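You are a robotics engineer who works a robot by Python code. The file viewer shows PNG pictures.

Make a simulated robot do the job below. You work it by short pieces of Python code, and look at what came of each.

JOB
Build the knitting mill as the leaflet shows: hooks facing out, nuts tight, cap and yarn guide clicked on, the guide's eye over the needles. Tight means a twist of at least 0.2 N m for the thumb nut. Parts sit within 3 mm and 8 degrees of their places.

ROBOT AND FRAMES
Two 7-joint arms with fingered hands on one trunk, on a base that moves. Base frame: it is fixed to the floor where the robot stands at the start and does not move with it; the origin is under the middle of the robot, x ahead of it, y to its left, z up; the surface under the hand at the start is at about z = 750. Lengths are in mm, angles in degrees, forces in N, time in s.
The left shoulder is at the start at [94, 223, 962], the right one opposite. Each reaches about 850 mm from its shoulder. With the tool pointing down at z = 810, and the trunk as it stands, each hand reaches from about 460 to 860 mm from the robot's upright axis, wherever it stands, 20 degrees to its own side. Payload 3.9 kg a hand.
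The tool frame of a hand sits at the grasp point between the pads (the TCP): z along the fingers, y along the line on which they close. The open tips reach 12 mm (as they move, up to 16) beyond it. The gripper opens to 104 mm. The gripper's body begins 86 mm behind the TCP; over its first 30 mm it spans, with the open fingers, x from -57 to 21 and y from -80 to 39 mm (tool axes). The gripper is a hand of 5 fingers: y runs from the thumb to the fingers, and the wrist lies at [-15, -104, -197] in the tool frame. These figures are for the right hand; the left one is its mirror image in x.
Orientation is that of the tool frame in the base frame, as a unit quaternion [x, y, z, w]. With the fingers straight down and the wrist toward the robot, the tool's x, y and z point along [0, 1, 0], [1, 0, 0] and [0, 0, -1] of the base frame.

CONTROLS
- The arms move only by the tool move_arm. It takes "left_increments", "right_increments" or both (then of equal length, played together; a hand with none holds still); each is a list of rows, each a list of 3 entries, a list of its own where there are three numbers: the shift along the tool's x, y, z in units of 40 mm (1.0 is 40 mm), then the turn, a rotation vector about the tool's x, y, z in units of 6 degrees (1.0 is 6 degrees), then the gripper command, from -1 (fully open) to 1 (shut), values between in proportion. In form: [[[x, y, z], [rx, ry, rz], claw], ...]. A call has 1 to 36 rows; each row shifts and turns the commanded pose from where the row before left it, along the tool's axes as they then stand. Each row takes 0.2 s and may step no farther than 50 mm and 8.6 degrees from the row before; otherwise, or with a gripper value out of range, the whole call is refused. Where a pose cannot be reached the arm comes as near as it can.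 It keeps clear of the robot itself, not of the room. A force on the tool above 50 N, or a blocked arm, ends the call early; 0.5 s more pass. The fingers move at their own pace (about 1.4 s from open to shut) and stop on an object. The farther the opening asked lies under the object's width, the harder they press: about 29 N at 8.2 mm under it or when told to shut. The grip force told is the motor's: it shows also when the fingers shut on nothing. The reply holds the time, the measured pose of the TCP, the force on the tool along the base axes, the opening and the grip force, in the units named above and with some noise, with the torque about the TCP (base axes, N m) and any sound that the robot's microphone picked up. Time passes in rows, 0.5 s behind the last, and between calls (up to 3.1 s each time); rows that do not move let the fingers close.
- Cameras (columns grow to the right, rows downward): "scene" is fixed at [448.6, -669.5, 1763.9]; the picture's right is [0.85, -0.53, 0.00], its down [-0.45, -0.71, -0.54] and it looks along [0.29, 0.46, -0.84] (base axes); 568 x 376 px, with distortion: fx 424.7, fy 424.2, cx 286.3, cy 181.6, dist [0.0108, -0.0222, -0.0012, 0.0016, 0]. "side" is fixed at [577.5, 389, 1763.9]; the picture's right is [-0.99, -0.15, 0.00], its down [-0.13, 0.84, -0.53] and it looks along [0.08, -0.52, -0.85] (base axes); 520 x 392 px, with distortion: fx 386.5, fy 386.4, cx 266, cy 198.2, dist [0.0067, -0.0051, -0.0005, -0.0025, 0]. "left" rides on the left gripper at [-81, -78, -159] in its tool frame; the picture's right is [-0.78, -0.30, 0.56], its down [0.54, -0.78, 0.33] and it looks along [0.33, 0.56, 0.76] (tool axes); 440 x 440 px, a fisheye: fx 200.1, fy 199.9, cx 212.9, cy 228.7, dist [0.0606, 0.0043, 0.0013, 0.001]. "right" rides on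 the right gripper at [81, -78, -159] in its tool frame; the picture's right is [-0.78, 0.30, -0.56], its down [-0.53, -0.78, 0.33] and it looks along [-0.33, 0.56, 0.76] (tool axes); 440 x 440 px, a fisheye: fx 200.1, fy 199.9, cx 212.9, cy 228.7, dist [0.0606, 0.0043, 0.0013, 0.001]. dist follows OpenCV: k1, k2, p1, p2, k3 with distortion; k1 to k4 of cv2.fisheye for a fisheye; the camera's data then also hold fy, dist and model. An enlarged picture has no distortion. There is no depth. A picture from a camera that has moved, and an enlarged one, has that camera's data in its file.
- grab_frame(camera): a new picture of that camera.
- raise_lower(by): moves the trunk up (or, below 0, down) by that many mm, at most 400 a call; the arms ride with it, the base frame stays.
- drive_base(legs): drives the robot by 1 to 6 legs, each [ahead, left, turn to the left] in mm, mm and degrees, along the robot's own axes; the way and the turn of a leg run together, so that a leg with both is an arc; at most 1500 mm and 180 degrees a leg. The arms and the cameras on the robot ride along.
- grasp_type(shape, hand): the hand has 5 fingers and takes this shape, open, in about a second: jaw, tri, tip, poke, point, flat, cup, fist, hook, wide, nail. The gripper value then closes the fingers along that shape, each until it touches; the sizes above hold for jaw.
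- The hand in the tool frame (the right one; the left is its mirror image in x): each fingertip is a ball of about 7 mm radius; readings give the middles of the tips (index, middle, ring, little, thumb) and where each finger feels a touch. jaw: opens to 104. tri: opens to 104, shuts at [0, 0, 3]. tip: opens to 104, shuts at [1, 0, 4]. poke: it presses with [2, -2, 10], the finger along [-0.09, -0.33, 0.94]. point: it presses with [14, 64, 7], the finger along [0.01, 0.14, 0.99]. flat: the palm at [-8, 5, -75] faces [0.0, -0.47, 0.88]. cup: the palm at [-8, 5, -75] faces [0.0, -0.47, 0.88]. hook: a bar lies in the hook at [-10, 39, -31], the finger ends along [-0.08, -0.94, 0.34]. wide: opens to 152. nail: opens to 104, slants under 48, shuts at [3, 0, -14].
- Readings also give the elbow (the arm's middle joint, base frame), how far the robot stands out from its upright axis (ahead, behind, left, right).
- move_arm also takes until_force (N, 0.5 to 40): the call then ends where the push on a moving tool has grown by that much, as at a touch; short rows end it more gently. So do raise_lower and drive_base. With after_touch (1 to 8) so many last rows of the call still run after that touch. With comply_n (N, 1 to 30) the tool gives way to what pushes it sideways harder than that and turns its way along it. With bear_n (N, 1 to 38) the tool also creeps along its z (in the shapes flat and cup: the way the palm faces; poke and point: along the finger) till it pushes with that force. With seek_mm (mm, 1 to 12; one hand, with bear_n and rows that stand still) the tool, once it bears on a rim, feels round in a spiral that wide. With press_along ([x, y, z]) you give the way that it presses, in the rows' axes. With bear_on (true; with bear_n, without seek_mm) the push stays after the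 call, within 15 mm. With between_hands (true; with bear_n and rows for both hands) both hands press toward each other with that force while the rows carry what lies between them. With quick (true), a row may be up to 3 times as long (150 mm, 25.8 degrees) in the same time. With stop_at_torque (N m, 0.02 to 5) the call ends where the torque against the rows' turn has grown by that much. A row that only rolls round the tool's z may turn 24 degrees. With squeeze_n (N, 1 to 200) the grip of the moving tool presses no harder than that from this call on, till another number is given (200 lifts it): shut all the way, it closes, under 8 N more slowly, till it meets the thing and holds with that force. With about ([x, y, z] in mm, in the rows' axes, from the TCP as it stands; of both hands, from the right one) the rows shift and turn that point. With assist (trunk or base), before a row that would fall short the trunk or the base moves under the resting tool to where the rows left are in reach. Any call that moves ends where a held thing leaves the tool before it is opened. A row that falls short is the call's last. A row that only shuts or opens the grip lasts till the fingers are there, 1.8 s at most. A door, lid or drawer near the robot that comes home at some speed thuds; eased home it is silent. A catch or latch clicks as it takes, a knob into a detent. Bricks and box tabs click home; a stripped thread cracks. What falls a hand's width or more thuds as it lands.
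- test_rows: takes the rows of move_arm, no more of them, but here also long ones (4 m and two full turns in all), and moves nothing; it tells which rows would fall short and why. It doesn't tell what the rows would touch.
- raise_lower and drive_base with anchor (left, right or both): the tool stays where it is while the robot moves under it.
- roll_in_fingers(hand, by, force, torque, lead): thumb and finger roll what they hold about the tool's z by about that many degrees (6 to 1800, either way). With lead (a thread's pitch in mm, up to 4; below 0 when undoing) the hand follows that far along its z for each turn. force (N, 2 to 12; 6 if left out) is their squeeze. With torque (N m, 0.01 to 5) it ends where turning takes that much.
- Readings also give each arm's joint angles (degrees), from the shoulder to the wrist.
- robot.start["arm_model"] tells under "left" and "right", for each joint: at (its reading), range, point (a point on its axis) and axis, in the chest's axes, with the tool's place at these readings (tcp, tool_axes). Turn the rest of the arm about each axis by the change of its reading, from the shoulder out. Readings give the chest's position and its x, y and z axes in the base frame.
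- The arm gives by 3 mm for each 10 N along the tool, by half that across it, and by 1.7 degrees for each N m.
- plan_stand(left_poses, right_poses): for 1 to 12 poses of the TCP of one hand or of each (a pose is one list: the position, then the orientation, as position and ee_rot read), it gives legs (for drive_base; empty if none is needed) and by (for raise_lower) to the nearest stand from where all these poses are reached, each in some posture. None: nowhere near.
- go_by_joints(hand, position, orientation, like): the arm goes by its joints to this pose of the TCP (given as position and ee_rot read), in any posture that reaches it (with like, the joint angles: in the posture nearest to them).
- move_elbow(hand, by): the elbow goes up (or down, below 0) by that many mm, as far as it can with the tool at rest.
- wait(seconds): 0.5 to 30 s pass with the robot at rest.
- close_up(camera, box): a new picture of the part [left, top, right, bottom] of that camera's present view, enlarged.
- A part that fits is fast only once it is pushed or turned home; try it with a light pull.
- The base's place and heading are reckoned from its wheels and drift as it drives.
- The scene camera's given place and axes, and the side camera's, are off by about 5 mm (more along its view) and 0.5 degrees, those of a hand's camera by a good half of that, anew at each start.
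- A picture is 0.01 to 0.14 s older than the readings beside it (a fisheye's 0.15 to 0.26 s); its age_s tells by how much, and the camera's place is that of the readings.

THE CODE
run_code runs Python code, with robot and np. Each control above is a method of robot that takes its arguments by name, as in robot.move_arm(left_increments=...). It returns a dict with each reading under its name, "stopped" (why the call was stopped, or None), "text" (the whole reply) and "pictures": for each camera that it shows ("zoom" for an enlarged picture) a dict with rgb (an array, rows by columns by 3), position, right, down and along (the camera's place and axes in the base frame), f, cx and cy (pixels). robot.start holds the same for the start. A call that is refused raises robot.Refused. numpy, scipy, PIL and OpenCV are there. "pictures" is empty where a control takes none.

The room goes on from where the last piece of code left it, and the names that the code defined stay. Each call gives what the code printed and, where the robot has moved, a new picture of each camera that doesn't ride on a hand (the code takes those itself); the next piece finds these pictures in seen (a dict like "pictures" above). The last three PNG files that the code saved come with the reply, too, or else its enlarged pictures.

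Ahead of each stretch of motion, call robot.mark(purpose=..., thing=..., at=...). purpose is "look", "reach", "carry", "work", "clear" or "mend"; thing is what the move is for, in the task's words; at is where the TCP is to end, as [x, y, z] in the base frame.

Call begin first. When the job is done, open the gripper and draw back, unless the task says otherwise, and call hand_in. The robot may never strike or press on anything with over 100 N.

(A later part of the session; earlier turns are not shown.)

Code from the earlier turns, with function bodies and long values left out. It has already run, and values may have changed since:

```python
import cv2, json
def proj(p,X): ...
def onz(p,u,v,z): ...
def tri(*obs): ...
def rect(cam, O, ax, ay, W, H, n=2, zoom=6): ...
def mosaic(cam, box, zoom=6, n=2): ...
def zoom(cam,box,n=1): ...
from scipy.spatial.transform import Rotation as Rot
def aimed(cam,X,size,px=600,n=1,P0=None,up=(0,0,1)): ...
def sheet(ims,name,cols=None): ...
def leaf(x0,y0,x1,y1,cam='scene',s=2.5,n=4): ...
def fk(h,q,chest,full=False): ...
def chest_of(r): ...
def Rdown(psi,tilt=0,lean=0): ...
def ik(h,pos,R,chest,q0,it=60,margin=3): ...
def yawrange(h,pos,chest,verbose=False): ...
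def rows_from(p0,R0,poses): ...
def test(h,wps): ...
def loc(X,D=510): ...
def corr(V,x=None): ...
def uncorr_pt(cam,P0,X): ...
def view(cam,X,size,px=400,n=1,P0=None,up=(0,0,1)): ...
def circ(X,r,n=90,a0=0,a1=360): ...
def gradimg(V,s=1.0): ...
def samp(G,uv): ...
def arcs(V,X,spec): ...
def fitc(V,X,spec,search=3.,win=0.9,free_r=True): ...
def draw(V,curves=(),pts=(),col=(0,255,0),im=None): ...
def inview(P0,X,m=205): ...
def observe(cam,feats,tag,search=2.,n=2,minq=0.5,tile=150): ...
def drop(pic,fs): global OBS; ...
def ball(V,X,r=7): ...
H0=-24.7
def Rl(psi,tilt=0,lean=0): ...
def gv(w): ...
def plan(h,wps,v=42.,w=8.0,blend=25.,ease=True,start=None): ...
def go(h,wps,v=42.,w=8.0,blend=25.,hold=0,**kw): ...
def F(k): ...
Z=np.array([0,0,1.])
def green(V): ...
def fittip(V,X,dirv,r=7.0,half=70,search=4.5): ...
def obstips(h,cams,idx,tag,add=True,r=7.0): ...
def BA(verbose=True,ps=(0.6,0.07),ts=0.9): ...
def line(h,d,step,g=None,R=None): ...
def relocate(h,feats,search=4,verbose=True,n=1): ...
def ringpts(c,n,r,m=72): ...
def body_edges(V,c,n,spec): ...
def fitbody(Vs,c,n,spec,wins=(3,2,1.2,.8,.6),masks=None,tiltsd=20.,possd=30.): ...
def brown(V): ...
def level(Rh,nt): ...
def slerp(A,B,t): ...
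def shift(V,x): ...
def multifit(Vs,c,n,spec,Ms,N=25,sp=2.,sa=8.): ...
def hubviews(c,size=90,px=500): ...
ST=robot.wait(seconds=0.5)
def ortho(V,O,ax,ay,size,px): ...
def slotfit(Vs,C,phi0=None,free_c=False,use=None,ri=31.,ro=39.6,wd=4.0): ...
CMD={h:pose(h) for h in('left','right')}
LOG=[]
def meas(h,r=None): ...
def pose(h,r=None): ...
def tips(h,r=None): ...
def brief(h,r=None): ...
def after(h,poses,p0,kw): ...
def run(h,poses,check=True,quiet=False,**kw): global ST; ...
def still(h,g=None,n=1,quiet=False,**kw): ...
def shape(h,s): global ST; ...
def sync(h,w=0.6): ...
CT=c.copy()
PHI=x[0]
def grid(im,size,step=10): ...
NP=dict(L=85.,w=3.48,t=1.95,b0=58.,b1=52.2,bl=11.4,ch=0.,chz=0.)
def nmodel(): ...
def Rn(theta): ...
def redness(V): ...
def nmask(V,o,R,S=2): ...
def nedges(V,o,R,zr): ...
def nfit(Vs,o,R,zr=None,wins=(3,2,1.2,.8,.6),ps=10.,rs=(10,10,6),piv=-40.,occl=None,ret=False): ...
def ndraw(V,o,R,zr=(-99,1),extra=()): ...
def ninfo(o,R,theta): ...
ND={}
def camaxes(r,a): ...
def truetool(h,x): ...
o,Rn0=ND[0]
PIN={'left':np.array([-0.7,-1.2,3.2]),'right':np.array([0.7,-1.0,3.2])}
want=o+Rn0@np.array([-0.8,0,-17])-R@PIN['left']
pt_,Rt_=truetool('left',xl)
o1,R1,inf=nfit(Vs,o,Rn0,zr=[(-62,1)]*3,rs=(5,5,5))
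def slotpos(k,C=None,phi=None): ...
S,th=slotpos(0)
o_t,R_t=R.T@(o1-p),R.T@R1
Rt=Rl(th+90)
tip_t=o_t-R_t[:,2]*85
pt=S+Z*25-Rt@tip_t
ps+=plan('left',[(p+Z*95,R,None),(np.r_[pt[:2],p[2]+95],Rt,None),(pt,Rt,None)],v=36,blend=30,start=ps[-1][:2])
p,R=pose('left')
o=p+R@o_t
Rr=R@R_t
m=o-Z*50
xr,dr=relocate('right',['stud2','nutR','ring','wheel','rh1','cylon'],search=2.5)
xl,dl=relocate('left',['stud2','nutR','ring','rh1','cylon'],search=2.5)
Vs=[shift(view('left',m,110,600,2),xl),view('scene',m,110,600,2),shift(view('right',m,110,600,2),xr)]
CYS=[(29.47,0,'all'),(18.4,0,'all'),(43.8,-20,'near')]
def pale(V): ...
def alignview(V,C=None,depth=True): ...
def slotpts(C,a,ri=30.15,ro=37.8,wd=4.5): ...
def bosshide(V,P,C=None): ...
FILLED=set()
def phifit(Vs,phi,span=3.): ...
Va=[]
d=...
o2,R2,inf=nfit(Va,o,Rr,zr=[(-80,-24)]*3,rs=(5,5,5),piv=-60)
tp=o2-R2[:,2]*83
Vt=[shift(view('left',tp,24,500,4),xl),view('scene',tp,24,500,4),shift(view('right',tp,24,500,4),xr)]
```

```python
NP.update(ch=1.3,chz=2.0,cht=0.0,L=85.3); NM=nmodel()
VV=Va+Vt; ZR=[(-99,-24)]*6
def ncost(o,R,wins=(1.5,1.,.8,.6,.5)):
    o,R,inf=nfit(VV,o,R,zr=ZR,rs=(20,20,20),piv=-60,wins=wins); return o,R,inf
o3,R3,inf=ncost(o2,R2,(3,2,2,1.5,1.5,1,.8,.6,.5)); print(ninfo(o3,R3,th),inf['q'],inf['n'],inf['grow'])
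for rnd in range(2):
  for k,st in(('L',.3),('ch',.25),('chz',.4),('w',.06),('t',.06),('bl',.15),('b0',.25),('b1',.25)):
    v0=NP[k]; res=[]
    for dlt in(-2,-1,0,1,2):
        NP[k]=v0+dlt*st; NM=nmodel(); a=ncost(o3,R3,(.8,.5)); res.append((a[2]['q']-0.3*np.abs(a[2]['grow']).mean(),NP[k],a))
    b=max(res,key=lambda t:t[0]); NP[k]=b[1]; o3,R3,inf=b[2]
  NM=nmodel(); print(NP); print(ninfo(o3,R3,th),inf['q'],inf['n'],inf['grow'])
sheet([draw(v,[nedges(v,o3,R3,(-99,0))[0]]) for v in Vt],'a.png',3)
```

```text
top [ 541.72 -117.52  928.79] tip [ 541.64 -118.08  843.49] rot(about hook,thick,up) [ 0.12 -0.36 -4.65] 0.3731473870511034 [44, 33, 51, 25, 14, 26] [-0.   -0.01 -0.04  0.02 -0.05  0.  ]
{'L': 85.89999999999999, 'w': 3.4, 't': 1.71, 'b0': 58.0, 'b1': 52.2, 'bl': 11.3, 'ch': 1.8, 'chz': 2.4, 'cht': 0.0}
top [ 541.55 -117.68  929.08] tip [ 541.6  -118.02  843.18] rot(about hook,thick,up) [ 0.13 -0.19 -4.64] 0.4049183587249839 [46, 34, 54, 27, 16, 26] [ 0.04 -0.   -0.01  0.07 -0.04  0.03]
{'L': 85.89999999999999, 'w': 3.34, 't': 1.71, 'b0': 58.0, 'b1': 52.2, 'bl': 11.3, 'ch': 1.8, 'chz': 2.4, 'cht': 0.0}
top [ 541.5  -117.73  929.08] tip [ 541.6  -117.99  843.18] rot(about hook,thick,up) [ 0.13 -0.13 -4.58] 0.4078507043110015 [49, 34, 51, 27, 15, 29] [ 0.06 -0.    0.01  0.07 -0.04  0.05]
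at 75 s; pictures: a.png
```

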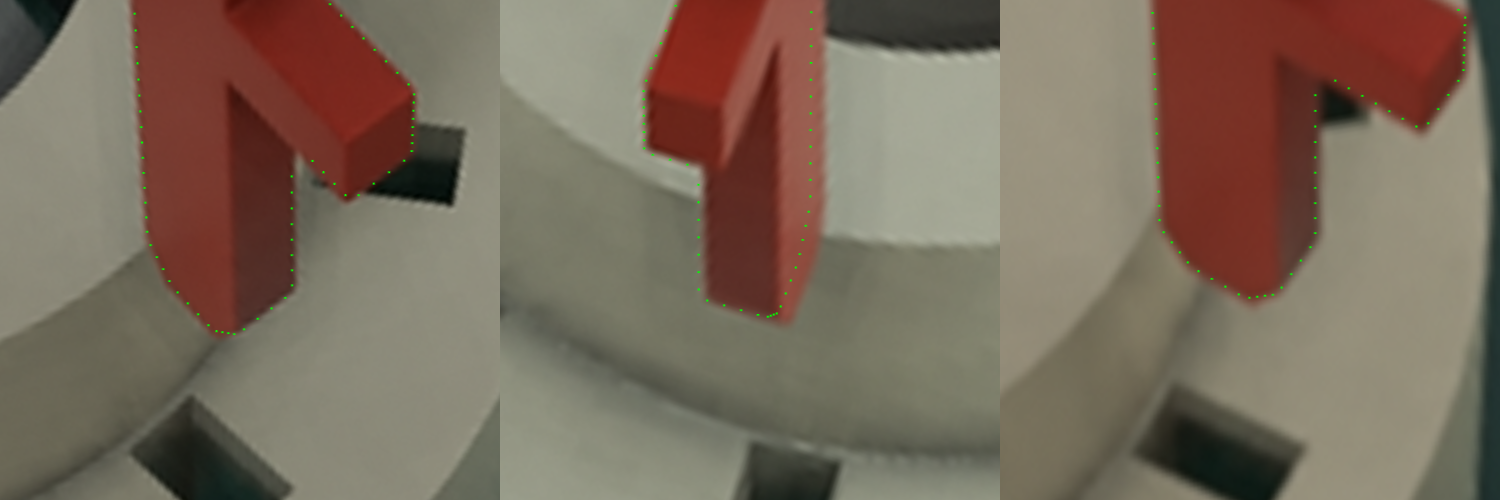

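```python
import inspect
def nfit(Vs,o,R,zr=None,wins=(3,2,1.5,1.2,.8,.6),ps=10.,rs=(10,10,6),piv=-40.,occl=None,ret=False):
    """silhouette fit of a needle: o = middle of its top, R = its axes"""
    o=np.array(o,float); o0,R0=o+R[:,2]*piv,R.copy(); zr=zr or [(-99,1)]*len(Vs)
    Rd=[cv2.GaussianBlur(redness(v),(0,0),0.8) for v in Vs]; Im=[cv2.GaussianBlur(v['rgb'].astype(np.float32),(0,0),0.6) for v in Vs]
    for win in wins:
        JJ=[];DD=[];II=[];c=o+R[:,2]*piv;tot=0;dbg=[]
        for k,V in enumerate(Vs):
            P,uv,n,ppm=nedges(V,o,R,zr[k])
            if occl is not None and len(P): vis=~occl(V,P); P,uv,n=P[vis],uv[vis],n[vis]
            if len(P)==0: dbg.append(np.zeros((0,2))); continue
            tot+=len(P); ts=np.linspace(-(win+.5)*ppm,(win+.5)*ppm,61); q=uv[:,None]+ts[None,:,None]*n[:,None]; r=np.minimum(samp(Rd[k],q),0.36); st=ts[1]-ts[0]; j=max(1,int(round(.45*ppm/st)))
            dr=r[:,:-2*j]-r[:,2*j:]; kk=dr.argmax(1); i=np.arange(len(P)); ok=(dr.max(1)>0.11)&(r[i,kk]>0.17)&(r[i,kk+2*j]<0.22)
            e=uv+ts[kk+j][:,None]*n; s=np.linspace(-.7*ppm,.7*ppm,15); col=samp(Im[k],e[:,None]+s[None,:,None]*n[:,None]); ci,co=col[:,0],col[:,-1]; dv=ci-co
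            al=((col-co[:,None])*dv[:,None]).sum(2)/((dv*dv).sum(1)[:,None]+1e-6); d=ts[kk+j]+s[0]+(np.clip(al,0,1)[:,1:]+np.clip(al,0,1)[:,:-1]).sum(1)/2*(s[1]-s[0])
            ok&=~(co[:,1]>co[:,0]*1.05)|(co[:,2]>co[:,1]*.72)   # not against a green pad
            mv=[np.tile(e_,(len(P),1)) for e_ in np.eye(3)]+[np.cross(np.radians(e_),P-c) for e_ in np.eye(3)]
            J=np.array([((proj(V,P+.1*m)-uv)*n).sum(1)*10/ppm for m in mv]).T
            J=np.c_[J,np.eye(len(Vs))[k][None].repeat(len(P),0)]
            JJ.append(J[ok]);DD.append(d[ok]/ppm);II+=[k]*ok.sum(); dbg.append((uv+d[:,None]*n)[ok])
        J=np.vstack(JJ);d=np.concatenate(DD);w=np.ones(len(d)); Lm=np.diag([1/ps**2]*3+[1/a**2 for a in rs]+[1/.05**2]*len(Vs))*0.3**2
        off=np.r_[o0-c,np.degrees(Rot.from_matrix(R0@R.T).as_rotvec()),np.zeros(len(Vs))]
        for _ in range(10):
            Hs=J.T@(J*w[:,None])+Lm; x=np.linalg.solve(Hs,J.T@(w*d)+Lm@off); rr=d-J@x; w=1/(1+(rr/(0.25*win))**2)
        R=Rot.from_rotvec(np.radians(x[3:6])).as_matrix()@R; o=c+x[:3]-R[:,2]*piv
    II=np.array(II); info=dict(q=w.sum()/tot,n=[int(w[II==k].sum()) for k in range(len(Vs))],grow=x[6:],dbg=dbg,sd=np.sqrt(np.diag(np.linalg.inv(Hs)))[:6]*.3)
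    return o,R,info
NP.update(w=3.45,t=1.83,ch=1.5,chz=2.2,L=85.5); NM=nmodel()
o3,R3,inf=ncost(o2,R2,(3,2,2,1.5,1.5,1,.8,.6,.5)); print(ninfo(o3,R3,th),inf['q'],inf['n'],inf['grow'])
for rnd in range(2):
  for k,st in(('L',.3),('ch',.25),('chz',.4),('w',.06),('t',.06),('bl',.15),('b0',.25),('b1',.25)):
    v0=NP[k]; res=[]
    for dlt in(-2,-1,0,1,2):
        NP[k]=v0+dlt*st; NM=nmodel(); a=ncost(o3,R3,(.8,.5)); res.append((a[2]['q']-0.3*np.abs(a[2]['grow']).mean(),NP[k],a))
    b=max(res,key=lambda t:t[0]); NP[k]=b[1]; o3,R3,inf=b[2]
  NM=nmodel(); print(NP); print(ninfo(o3,R3,th),inf['q'],inf['n'],inf['grow'])
def ddraw(v,o,R,dbg,zr=(-99,-24)):
    im=draw(v,[nedges(v,o,R,zr)[0]])
    for u,w in dbg: cv2.circle(im,(int(round(u*16)),int(round(w*16))),8,(0,120,255),-1,cv2.LINE_AA,4)
    return im
sheet([ddraw(v,o3,R3,d) for v,d in zip(Vt,inf['dbg'][3:])],'a.png',3)
```

```text
top [ 541.57 -117.59  928.58] tip [ 542.08 -117.97  843.08] rot(about hook,thick,up) [ 0.42 -0.08 -5.35] 0.6210416042698625 [70, 69, 65, 43, 38, 30] [ 0.01  0.03 -0.03  0.03  0.01  0.02]
{'L': 85.8, 'w': 3.39, 't': 1.8900000000000001, 'b0': 57.75, 'b1': 52.2, 'bl': 11.3, 'ch': 1.25, 'chz': 2.2, 'cht': 0.0}
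top [ 541.52 -117.68  928.61] tip [ 542.11 -117.93  842.81] rot(about hook,thick,up) [ 0.42  0.03 -5.5 ] 0.652255389115884 [73, 76, 69, 46, 50, 28] [-0.   -0.01 -0.04  0.03 -0.02  0.02]
{'L': 85.8, 'w': 3.33, 't': 1.8900000000000001, 'b0': 57.75, 'b1': 52.2, 'bl': 11.3, 'ch': 1.25, 'chz': 2.2, 'cht': 0.0}
top [ 541.53 -117.64  928.57] tip [ 542.1  -117.94  842.77] rot(about hook,thick,up) [ 0.43 -0.01 -5.47] 0.6597092366681532 [76, 75, 72, 45, 48, 28] [ 0.01  0.   -0.02  0.03 -0.01  0.02]
at 75 s; pictures: a.png
```

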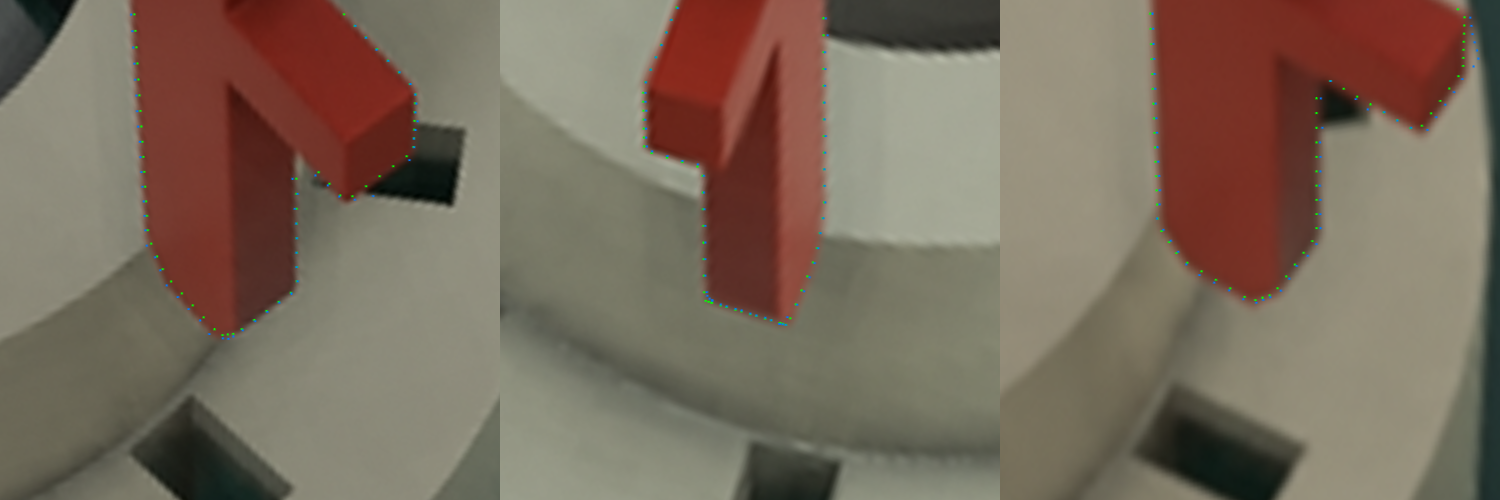

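```python
NP.update(w=3.4,t=1.88,L=85.7); NM=nmodel()
def ntip(o,R): return o-R[:,2]*NP['L']
def retarget(h,o,Rr,tip,Rw):
    """hand pose that takes the needle from (o,Rr) to its tip at `tip` with axes Rw"""
    p,R=pose(h); D=Rw@Rr.T; return tip+D@(p-ntip(o,Rr)),D@R
RELF=['stud2','nutR','ring','wheel','rh1','cylon','cap','rh2']
def nmeasure(h,k,o,Rr,cams,show=True,rs=(3,3,4),name='a.png',wins=(2.5,2,1.5,1,.8,.6,.5),zr=(-99,-25)):
    global PHI
    S,th=slotpos(k); m=(CT-Z*12+S+Z*22)/2; Vs=[]
    for cm in cams:
        v=view(cm,m,112,700,2)
        if cm in('left','right'):
            try: v=shift(v,relocate(cm,RELF,search=3,verbose=False)[0])
            except Exception as e: print('reloc failed',cm,e)
        w_,d,q=alignview(v,depth=cm in('left','right')); Vs.append(w_)
        if np.linalg.norm(d)>0.5 or q<0.3: print('  align',cm,d,round(q,2))
    PHI,each=phifit(Vs,PHI); S,th=slotpos(k)
    occ=lambda V,P: bosshide(V,P)|(P[:,2]<CT[2]-20)
    o,Rr,inf=nfit(Vs,o,Rr,zr=[zr]*len(Vs),rs=rs,piv=-60,occl=occ,wins=wins)
    e=Rn(th).T@(ntip(o,Rr)-S); er=np.degrees(Rot.from_matrix(Rn(th).T@Rr).as_rotvec())
    print('  tip-slot (out,tang,up)',e,'rot',er,'q %.2f'%inf['q'],inf['n'],'sd',inf['sd'],'phi %.2f'%PHI,[float(a) for a in each])
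    if show:
        ims=[]
        for v,dg in zip(Vs,inf['dbg']):
            im=ddraw(v,o,Rr,[],zr); im=draw(v,[slotpts(CT-Z*20,np.radians(th+H0))[0]],col=(255,255,0),im=im); u,w=proj(v,S+Z*14)[0].astype(int); u=np.clip(u,130,570);w=np.clip(w,160,540)
            ims.append(im[w-160:w+160,u-130:u+130])
        sheet(ims,name)
    return o,Rr,e,er,Vs
S,th=slotpos(0); pn,Rh=retarget('left',o3,R3,S+Z*1.5+Rn(th)[:,0]*0.2,Rn(th)); p,R=pose('left'); print(pn-p)
go('left',[(pn+Z*18,Rh,None),(pn,Rh,None)],v=12,blend=6,hold=2)
o,Rr,e,er,Vs=nmeasure('left',0,S+Z*(1.5+NP['L']),Rn(th),['left','scene','right'])
```

```text
[  1.22   1.05 -23.21]
left t 76.2 p [ 545.2 -116.   888.9] psi 6.6 z [-0.2  0.1] F [0.6, -0.1, -0.1] [0.19, -0.29, 0.16] T [-0.04, 0.01, 0.0] w 0.0 gf 8.0 ['left_touch: [[-0.9, -1.7, 5.0], -, -, -, [-1.2, -5.1, 3.1]]']
   meas-cmd [-1.53  1.13 -0.55] [-0.04 -0.17 -0.04] rows 5
  tip-slot (out,tang,up) [-0.52  0.5   0.41] rot [ 0.22 -0.97  0.62] q 0.52 [69, 60, 44] sd [0.05 0.05 0.16 0.19 0.15 0.47] phi 30.42 [30.43, 30.44, 30.37]
at 76 s; pictures: scene, side, a.png
```

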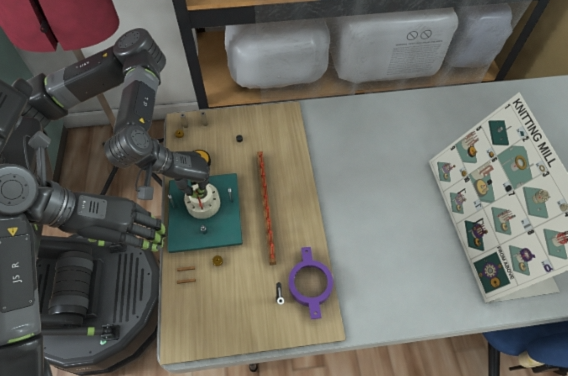

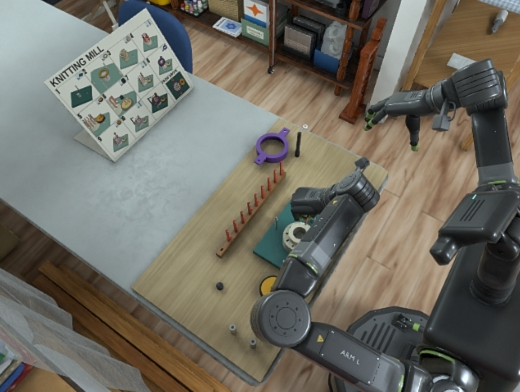

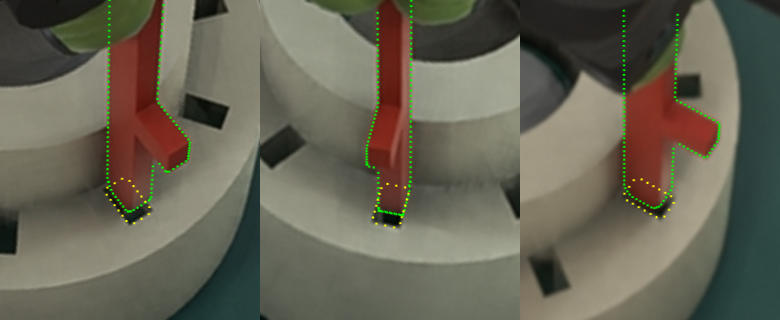

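```python
p,R=pose('left'); d=Rn(th)@np.array([-e[0],-e[1],0.3])
run('left',[(p+d,R,1.)]*3)
o,Rr,e,er,Vs=nmeasure('left',0,o+d,Rr,['left','scene','right'])
```

```text
left t 76.9 p [ 545.8 -117.   891. ] psi 6.6 z [-0.2  0.1] F [0.2, 0.2, 0.4] [-0.25, -0.26, 0.1] T [0.01, -0.01, 0.01] w 0.0 gf 7.8 ['left_touch: [[-1.0, -1.6, 4.2], -, -, -, [-1.4, -5.7, 2.6]]']
   meas-cmd [-0.26  0.41  1.25] [-0.04 -0.17 -0.04] rows 3
  tip-slot (out,tang,up) [-0.3  -0.34  2.54] rot [ 0.08 -0.24  0.8 ] q 0.43 [46, 60, 39] sd [0.05 0.06 0.15 0.18 0.15 0.51] phi 30.43 [30.43, 30.45, 30.39]
at 77 s; pictures: scene, side, a.png
```

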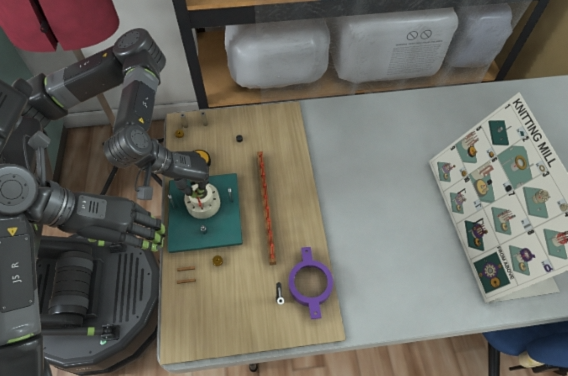

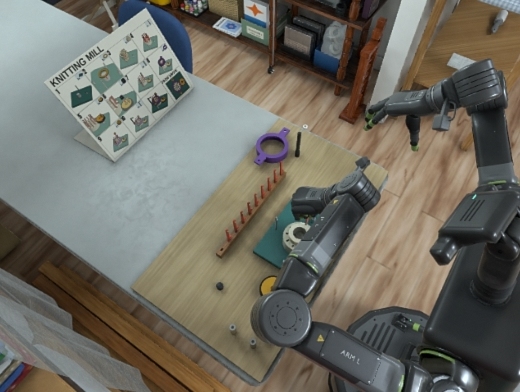

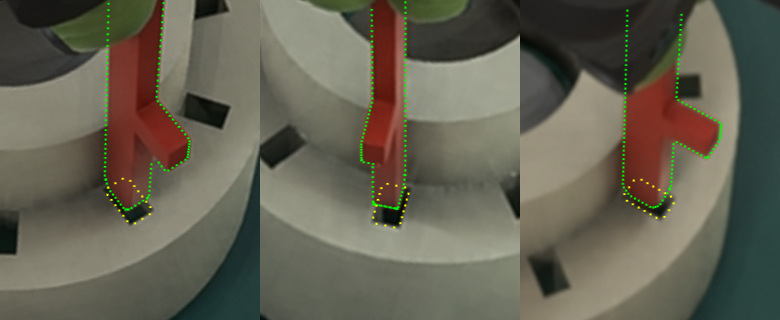

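```python
p0=meas('left')[0]
still('left',None,2,bear_n=1.5); dz=meas('left')[0]-p0; print(dz)
o,Rr,e,er,Vs=nmeasure('left',0,o+Z*dz[2],Rr,['left','scene','right'])
```

```text
left t 77.5 p [ 544.8 -116.8  889.2] psi 6.6 z [-0.2  0.1] F [0.1, 0.1, 0.5] [-0.6, -0.47, 0.0] T [-0.02, 0.0, 0.0] w 0.0 gf 7.8 ['left_touch: [[-0.7, -0.3, 3.9], -, -, -, [-1.7, -5.4, 3.0]]']
   meas-cmd [-1.26  0.61  0.01] [-0.04 -0.17 -0.04] rows 2
[-1.   0.2 -1.8]
  tip-slot (out,tang,up) [-0.55 -0.68  1.66] rot [-0.12 -0.67  0.03] q 0.55 [71, 66, 49] sd [0.05 0.05 0.16 0.18 0.15 0.47] phi 30.40 [30.39, 30.45, 30.36]
at 78 s; pictures: scene, side, a.png
```

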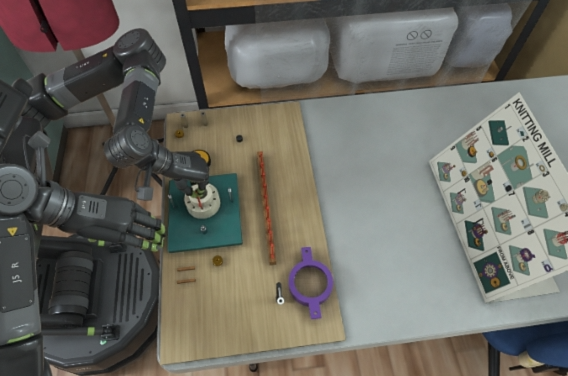

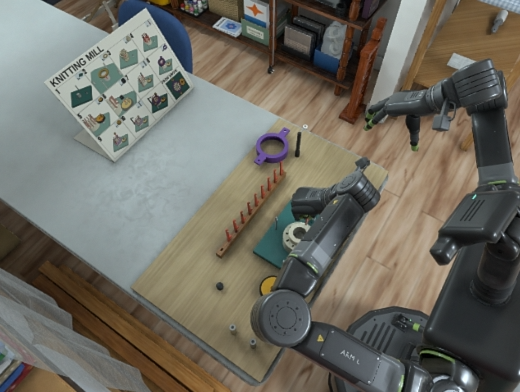

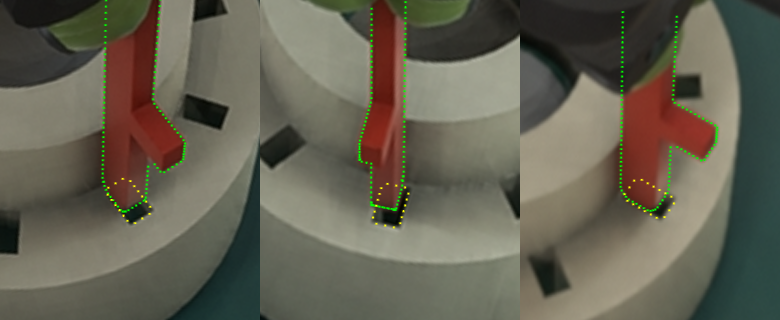

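```python
p,R=pose('left'); d=Rn(th)@np.array([-e[0],-e[1],-0.7])
run('left',[(p+d,R,1.)]*3)
o,Rr,e,er,Vs=nmeasure('left',0,o+d,Rr,['left','scene','right'])
```

```text
left t 78.2 p [ 545.8 -118.6  886.6] psi 6.6 z [-0.2  0.1] F [1.0, -0.1, 0.4] [0.08, -0.12, -0.02] T [-0.01, 0.0, -0.02] w 0.0 gf 8.2 ['left_touch: [[-0.4, 0.5, 3.4], -, -, -, [0.0, -3.4, 3.6]]']
   meas-cmd [-0.67 -0.42 -1.89] [-0.04 -0.17 -0.04] rows 3
  tip-slot (out,tang,up) [-0.8   0.29 -0.43] rot [-0.17  0.35 -0.67] q 0.56 [64, 59, 46] sd [0.05 0.05 0.17 0.2  0.17 0.47] phi 30.39 [30.35, 30.45, 30.38]
at 78 s; pictures: scene, side, a.png
```

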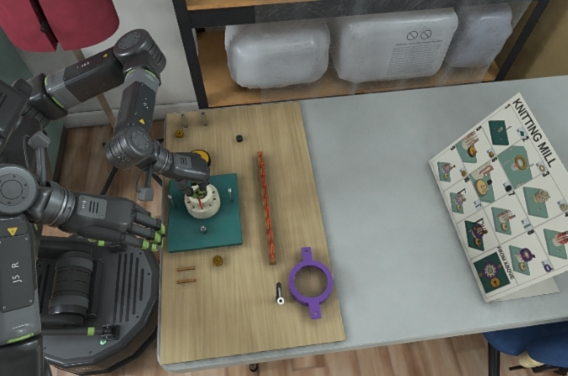

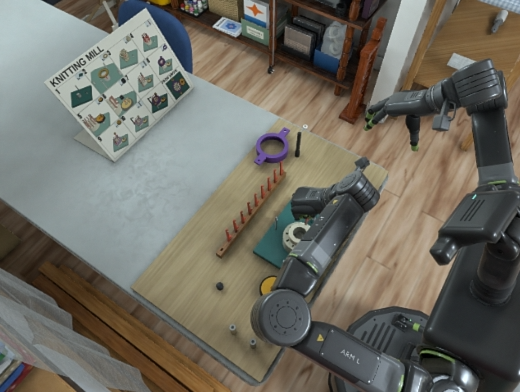

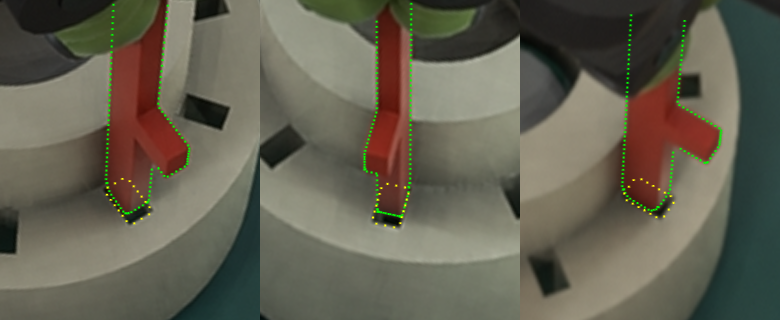

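```python
run('left',line('left',Rn(th)@np.array([0.2,-0.1,-12]),2.0),until_force=2.5)
ST=robot.wait(seconds=0.5)
o,Rr,e,er,Vs=nmeasure('left',0,S+Z*(NP['L']+e[2]+meas('left')[0][2]-886.6),Rn(th),['left','scene','right'])
```

```text
left t 80.0 p [ 547.  -118.   874.8] psi 6.6 z [-0.2  0.1] F [0.2, 0.6, 0.7]  T [0.01, 0.01, 0.03] w 0.0 gf 7.5 ['left_touch: [[-0.3, 0.1, 4.2], -, -, -, [-1.0, -4.1, 3.1]]']
   meas-cmd [ 0.7   0.32 -1.69] [-0.04 -0.17 -0.04] rows 7
  tip-slot (out,tang,up) [ -0.51   0.2  -11.77] rot [-0.92 -0.59 -0.46] q 0.61 [57, 47, 38] sd [0.06 0.07 0.19 0.3  0.28 0.5 ] phi 30.40 [30.38, 30.44, 30.36]
at 81 s; pictures: scene, side, a.png
```

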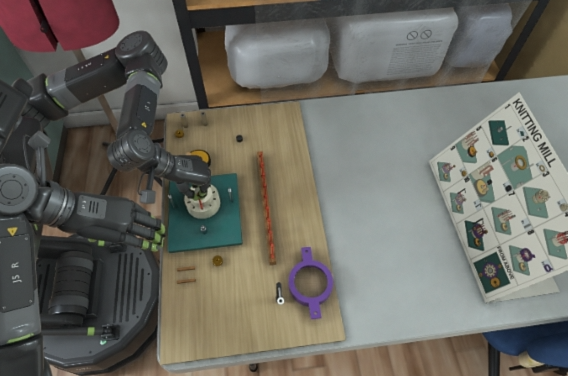

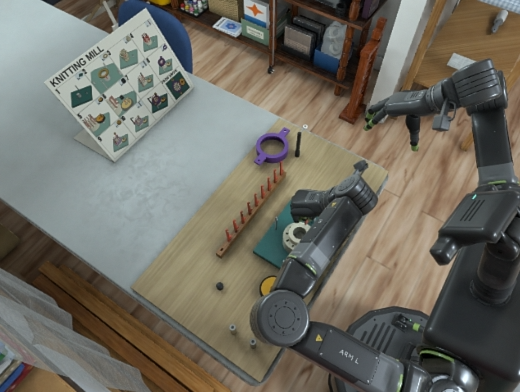

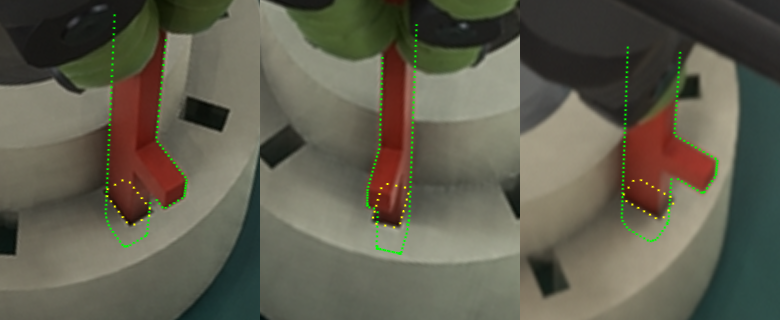

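```python
p,R=pose('left')
robot.mark(purpose='clear',thing='needle',at=(p+Z*12).tolist())
run('left',[(p,R,gv(10)),(p+Z*2,R,gv(12)),(p+Z*12,R,gv(14)),(p+Z*12,R,gv(14)),(p+Z*12,R,gv(14))])
o,Rr,e,er,Vs=nmeasure('left',0,S+Z*(NP['L']-27.5),Rn(th),['left','scene','right'],zr=(-99,1),wins=(4,3,2,1.5,1,.8,.6))
sheet([cv2.resize(v['rgb'],(500,500),interpolation=cv2.INTER_AREA) for v in Vs],'b.png')
```

```text
left t 82.5 p [ 546.2 -117.7  887.1] psi 6.6 z [-0.4  0.1] F [-0.1, 0.0, 0.3] [-0.07, 0.63, -0.28] T [0.02, -0.01, -0.04] w 13.7 gf 0.2 []
   meas-cmd [-0.1   0.62 -1.39] [-0.02 -0.01 -0.04] rows 5
  tip-slot (out,tang,up) [ -0.81  -0.25 -28.72] rot [-0.03  0.05  4.26] q 0.52 [76, 52, 43] sd [0.12 0.08 0.21 0.13 0.15 0.75] phi 30.41 [30.37, 30.5, 30.37]
at 83 s; pictures: scene, side, a.png, b.png
```

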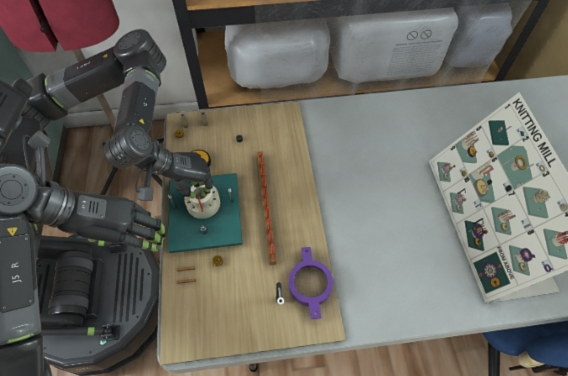

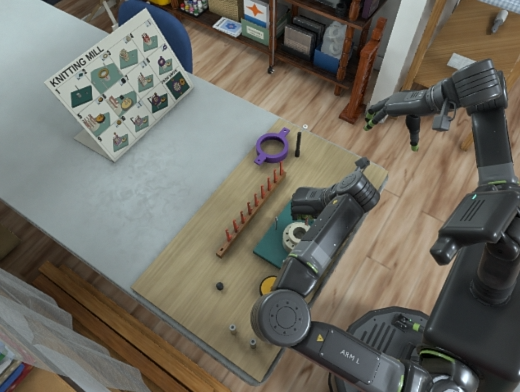

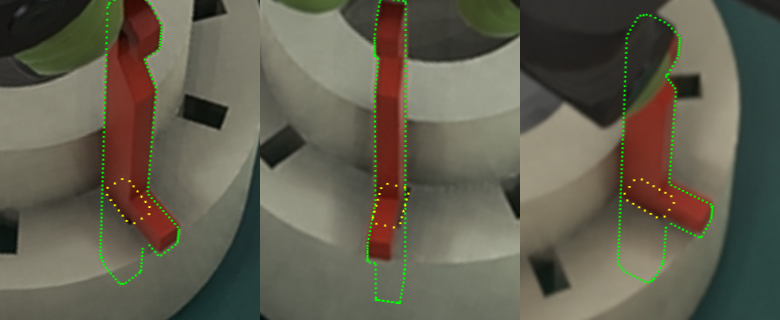

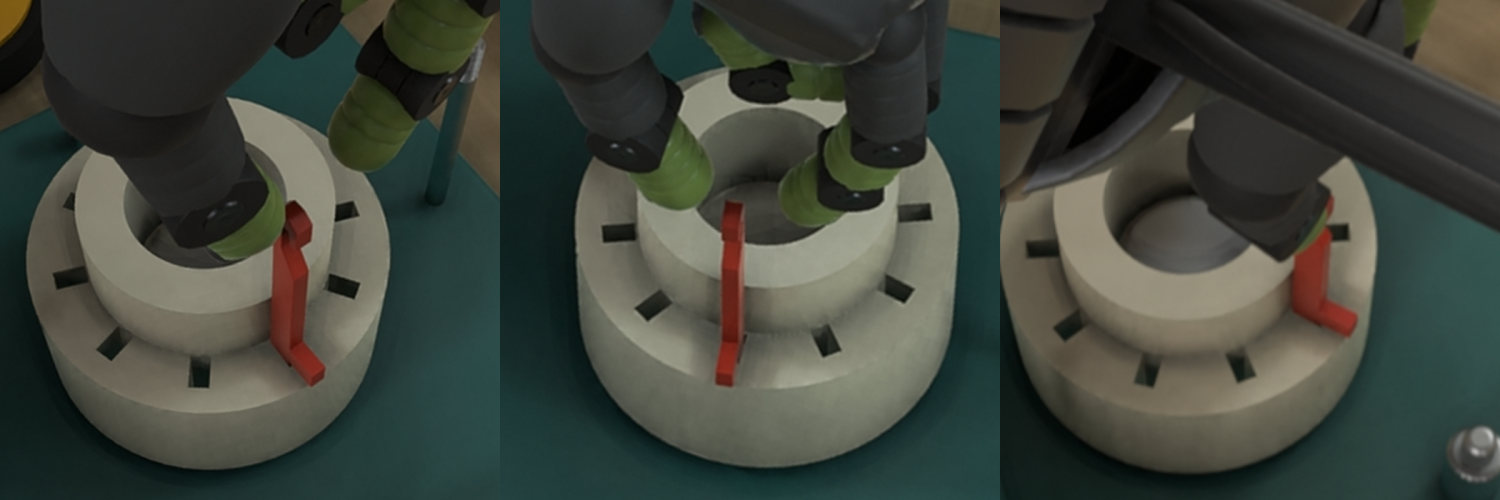

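```python
FILLED.add(0)
PIN={'left':np.array([-1.2,-2.8,3.4]),'right':np.array([1.2,-2.0,3.4])}
PICKF=['cap','rh1','rh2','ring','cylon','nutR','wheel','stud2','eye']
def reach_needle(h,i,via=(),depth=17.,a=-0.8,w=18):
    o,Rr=ND[i]; Rp=Rl(0); g=o+Rr@np.array([a,0,-depth])-Rp@PIN[h]; p,R=pose(h)
    robot.mark(purpose='reach',thing='needle',at=g.tolist())
    wp=list(via) or [(np.r_[p[:2],max(p[2],906)],R,gv(w)),(np.r_[(p+(g-p)*.55)[:2],906],slerp(R,Rp,.75),gv(w))]
    go(h,wp+[(g+Z*42,Rp,gv(w)),(g,Rp,gv(w))],v=36,blend=24,hold=2)
    return pickerr(h,i,depth,a)
def pickerr(h,i,depth=17.,a=-0.8):
    o,Rr=ND[i]; x,dT=relocate(h,PICKF,search=3)
    # tie the view to the needle and its neighbours' rack place
    pt_,Rt_=truetool(h,x); V=shift(view(h,o-Z*35,84,500,1),x)
    o1,R1,inf=nfit([V],o,Rr,zr=[(-62,1)],rs=(.01,.01,.01),ps=1.0); dn=o1-o; dn=dn-V['along']*(dn@V['along']); pt_=pt_-dn
    e=Rr.T@(pt_+Rt_@PIN[h]-o)-np.array([a,0,-depth]); print('  pinch error (hook,thick,up)',e,'needle seen off',dn,'q %.2f'%inf['q'],'true-cmd',pt_-CMD[h][0],'elbow',ST[h+'_elbow'])
    sheet([ndraw(V,o1,R1,(-62,1))[50:400,100:400],cv2.resize(view('scene',o-Z*20,70,350)['rgb'],(350,350))],'a.png')
    return e,pt_
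e,pt_=reach_needle('left',1)
```

```text
left t 84.9 p [753.9 -58.4 831. ] psi 0.2 z [ 0.  -0.3] F [-0.2, 0.6, -0.8] [-0.25, -0.12, -0.36] T [0.0, 0.01, 0.02] w 15.7 gf 0.1 []
   meas-cmd [ 0.31  2.57 -0.6 ] [-0.25 -0.03  0.2 ] rows 11
reloc ['cap', 'rh1'] [ 1.69  0.68 -1.72  0.2  -0.08  0.1 ] at TCP [ 1.84  1.42 -1.43] res 0.1 cam in tool [ -81.12  -80.34 -161.5 ] [0.34 0.56 0.76]
  pinch error (hook,thick,up) [-3.38 -0.57  0.09] needle seen off [-0.2  -0.73 -0.28] q 0.70 true-cmd [0.77 3.35 0.15] elbow [603.8, 293.6, 999.0]
at 85 s; pictures: scene, side, a.png
```

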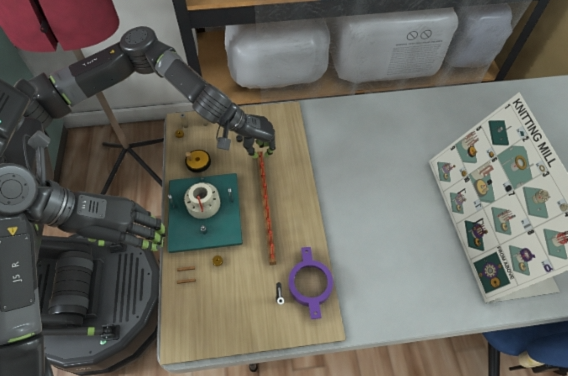

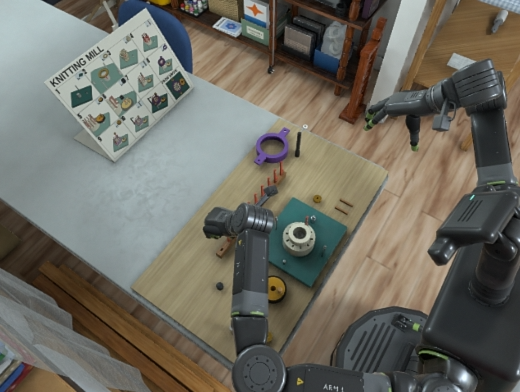

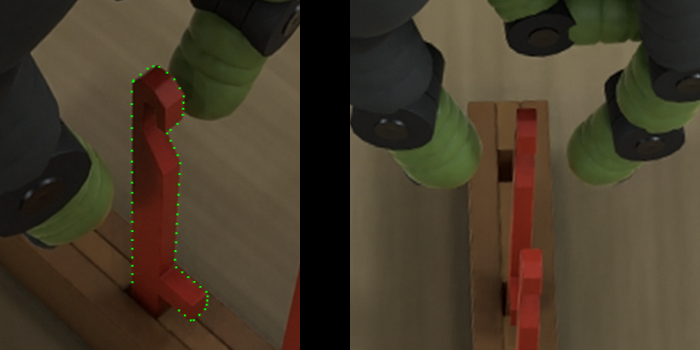

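```python
def fixpick(h,i,e,w=12):
    o,Rr=ND[i]; p,R=pose(h); d=-Rr@e
    run(h,[(p+d,R,gv(w))]*3,quiet=True)
    return pickerr(h,i)
e,pt_=fixpick('left',1,e)
for l in LOG[-12:]: print(l[0],l[1],l[2],l[3],l[4])
```

```text
reloc ['cap', 'rh1'] [ 0.67  0.18 -0.91  0.05 -0.03  0.07] at TCP [ 0.7   0.44 -0.82] res 0.1 cam in tool [ -80.16  -80.03 -160.63] [0.33 0.56 0.76]
  pinch error (hook,thick,up) [ 0.75 -0.18 -0.33] needle seen off [-0.23 -0.31 -0.21] q 0.57 true-cmd [ 0.31  2.73 -0.19] elbow [605.2, 291.4, 997.1]
left 65.5 [763.66 -31.3  891.48] [-0.96  0.7  -0.28] [ 0.19  0.12 -0.21]
left 68.4 [764.8  -30.1  828.56] [2.   0.3  0.34] [ 0.19  0.12 -0.21]
left 70.7 [765.6 -31.1 830.4] [ 0.2  0.  -0.1] [ 0.06 -0.1  -0.  ]
left 71.4 [765.6 -31.1 830.4] [ 0.1  0.  -0.1] [ 0.06 -0.1  -0.  ]
left 75.0 [ 545.51 -118.18  912.66] [-1.91 -1.62  1.04] [ 0.16 -0.03 -0.35]
left 76.2 [ 546.73 -117.13  889.45] [-1.53  1.13 -0.55] [-0.04 -0.17 -0.04]
left 76.9 [ 546.06 -117.41  889.75] [-0.26  0.41  1.25] [-0.04 -0.17 -0.04]
left 78.2 [ 546.47 -118.18  888.49] [-0.67 -0.42 -1.89] [-0.04 -0.17 -0.04]
left 80.0 [ 546.3  -118.32  876.49] [ 0.7   0.32 -1.69] [-0.04 -0.17 -0.04]
left 82.5 [ 546.3  -118.32  888.49] [-0.1   0.62 -1.39] [-0.02 -0.01 -0.04]
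left 84.9 [753.59 -60.97 831.6 ] [ 0.31  2.57 -0.6 ] [-0.25 -0.03  0.2 ]
left 85.6 [752.8  -64.31 831.47] [-1.2   2.41  0.43] [-0.25 -0.03  0.2 ]
at 86 s; pictures: scene, side, a.png
```

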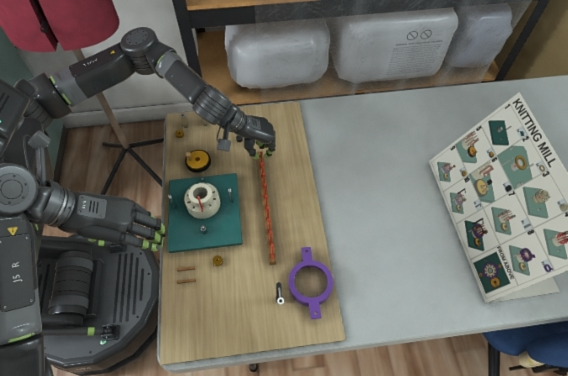

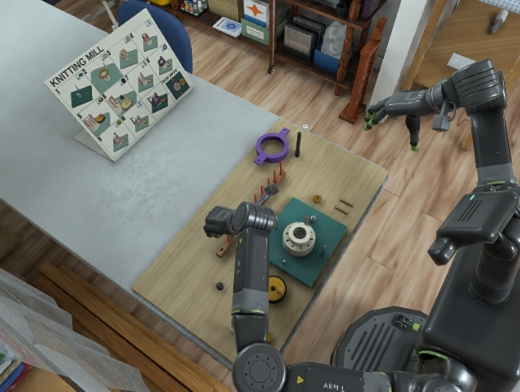

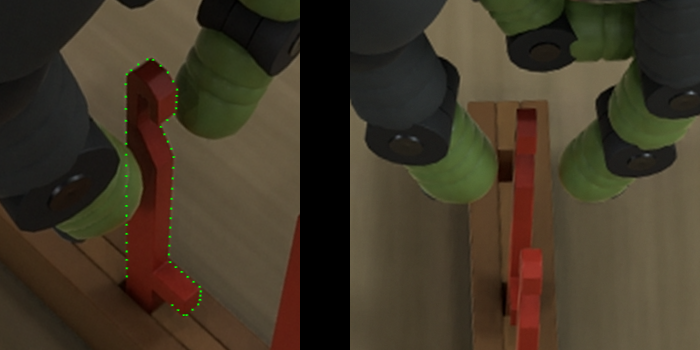

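```python
INH={}
def grab_needle(h,i,cams=None):
    o,Rr=ND[i]
    still(h,1.0,1,squeeze_n=8,quiet=True)
    if ST['stopped']: print('  stop:',ST['stopped'])
    still(h,1.0,2)
    x,dT=relocate(h,PICKF,search=3,verbose=False); pt_,Rt_=truetool(h,x); m=o-Z*40
    Vs=[shift(view(h,m,84,500,2),x),view('scene',m,84,500,2),view('side',m,84,500,2)]
    o1,R1,inf=nfit(Vs,o,Rr,zr=[(-62,-24),(-62,1),(-62,-24)],rs=(2,2,6),ps=2.,piv=-62); print('  in rack',ninfo(o1,R1,-90),'q %.2f'%inf['q'],inf['n'])
    p,R=pose(h); INH[h]=(Rt_.T@(o1-pt_),Rt_.T@R1); print('  in hand top',INH[h][0],'tip',ntip(*INH[h]),ST[h+'_fingertips'][0],ST[h+'_fingertips'][4])
    return pt_-p
def carry_needle(h,k,off=np.zeros(3),out=3.5,up=4.,zc=886.,vias=None):
    S,th=slotpos(k); o_t,R_t=INH[h]; Rt=Rot.from_matrix(Rn(th)@R_t.T).as_matrix(); tip_t=ntip(o_t,R_t)
    tip=S+Z*up+Rn(th)[:,0]*out; pt=tip-Rt@tip_t-off; p,R=pose(h); zt=zc+(pt[2]-tip[2])
    robot.mark(purpose='carry',thing='needle',at=(pt-Z*(up+11)).tolist())
    ps=line(h,[0,0,10],5); dpsi=th+90 if h=='left' or th+90>-90 else th+450
    Rm=lambda t:Rot.from_rotvec(Z*np.radians(dpsi*t)).as_matrix()@R
    wp=[(p+Z*40,R,None),(np.r_[(p+(pt-p)*.12)[:2],min(zt,p[2]+105)],Rm(.15),None),(np.r_[(p+(pt-p)*.55)[:2],zt],Rm(.6),None),(np.r_[pt[:2],zt],Rt,None),(pt,Rt,None)]
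    ps+=plan(h,wp,v=36,blend=24,start=ps[-1][:2])
    run(h,ps+ps[-1:]*2); print('  elbow',ST[h+'_elbow'],ST[h+'_joint angles'])
    x,dT=relocate(h,RELF,search=3,verbose=False); pt_,Rt_=truetool(h,x)
    return pt_+Rt_@o_t,Rt_@R_t
off=grab_needle('left',1)
o,Rr=carry_needle('left',-1,off*0.4)
o,Rr,e,er,Vs=nmeasure('left',-1,o,Rr,['left','scene','right'],rs=(3,3,6))
```

```text
left t 87.4 p [751.6 -61.8 831.9] psi 0.2 z [ 0.  -0.3] F [0.4, 0.4, 0.0] [0.09, 0.03, -0.01] T [-0.02, -0.04, 0.0] w 0.9 gf 7.9 ['left_touch: [[0.3, 1.7, 4.0], -, -, -, [0.3, -1.4, 3.2]]']
   meas-cmd [-1.2   2.51  0.43] [-0.25 -0.03  0.2 ] rows 2
  in rack top [751.17 -63.42 846.82] tip [748.15 -60.82 761.21] rot(about hook,thick,up) [-2.57  0.69 -2.18] q 0.45 [47, 43, 31]
  in hand top [ -2.26  -0.79 -15.8 ] tip [-1.27 -4.95 69.79] [-2.8, 6.7, 3.9] [0.3, -7.3, 2.1]
left t 90.6 p [ 525.  -104.2  890.4] psi -32.2 z [ 1.3 -2.7] F [0.1, 0.7, 0.5] [0.3, 0.16, -0.57] T [0.0, 0.02, -0.04] w 0.7 gf 7.8 ['left_touch: [[-1.8, 2.4, 4.0], -, -, -, [-1.5, -1.1, 3.5]]']
   meas-cmd [-1.73  1.69 -1.9 ] [-0.03 -0.32  0.26] rows 15
  elbow [595.8, 276.4, 1037.4] [120.1, 25.3, -80.4, 115.5, 72.5, -78.1, 62.0]
  align right [-0.1  -0.07  0.01] 0.26
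  tip-slot (out,tang,up) [ 3.82 -2.14  4.19] rot [-1.91 -0.48 -0.56] q 0.51 [36, 72, 59] sd [0.04 0.04 0.14 0.14 0.14 0.47] phi 30.39 [30.35, 30.46, 30.36]
at 91 s; pictures: scene, side, a.png
```

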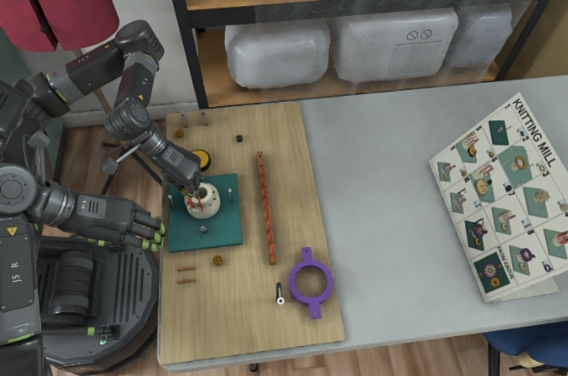

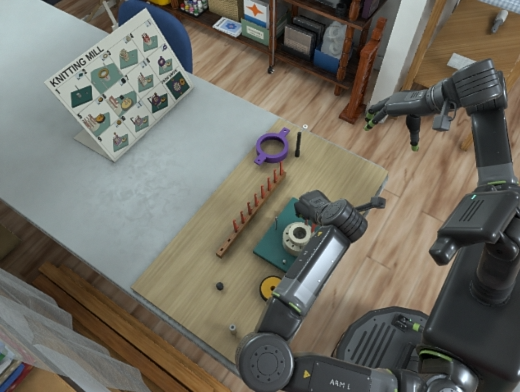

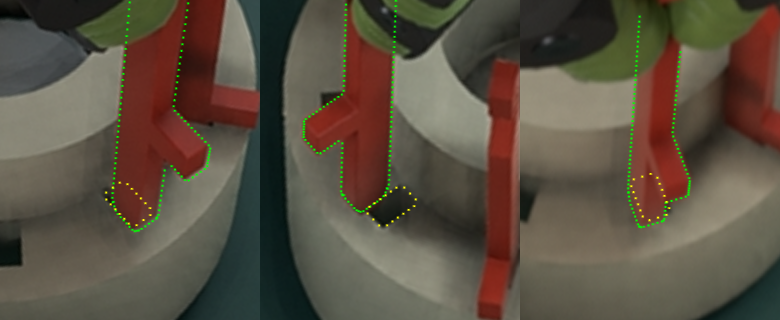

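```python
def nalign(h,k,o,Rr,cams,up=1.4,out=0.0,rot=True,show=True):
    S,th=slotpos(k); Rw=Rn(th) if rot else Rr; tip=S+Z*up+Rn(th)[:,0]*out
    pn,Rh=retarget(h,o,Rr,tip,Rw); p,R=pose(h)
    ps=[(pn,Rh,1.)]*3
    if np.linalg.norm(pn-p)>3: ps=[(p+(pn-p)*[.7,.7,.5],slerp(R,Rh,.7),1.)]+ps
    run(h,ps,quiet=True); print('  moved',Rn(th).T@(pn-p),'F',ST.get(h+'_mean force'),ST['stopped'] or '')
    return nmeasure(h,k,tip+Rw[:,2]*NP['L'],Rw,cams,show=show,rs=(1.5,1.5,2))
cams=['left','scene','right']
o,Rr,e,er,Vs=nalign('left',-1,o,Rr,cams)
```

```text
moved [-3.26 -0.21 -2.66] F [0.22, 0.1, -0.37] 
  tip-slot (out,tang,up) [-0.15  0.09  2.49] rot [-0.03 -0.4  -1.65] q 0.50 [35, 66, 62] sd [0.04 0.04 0.17 0.13 0.14 0.51] phi 30.38 [30.4, 30.44, 30.31]
at 91 s; pictures: scene, side, a.png
```

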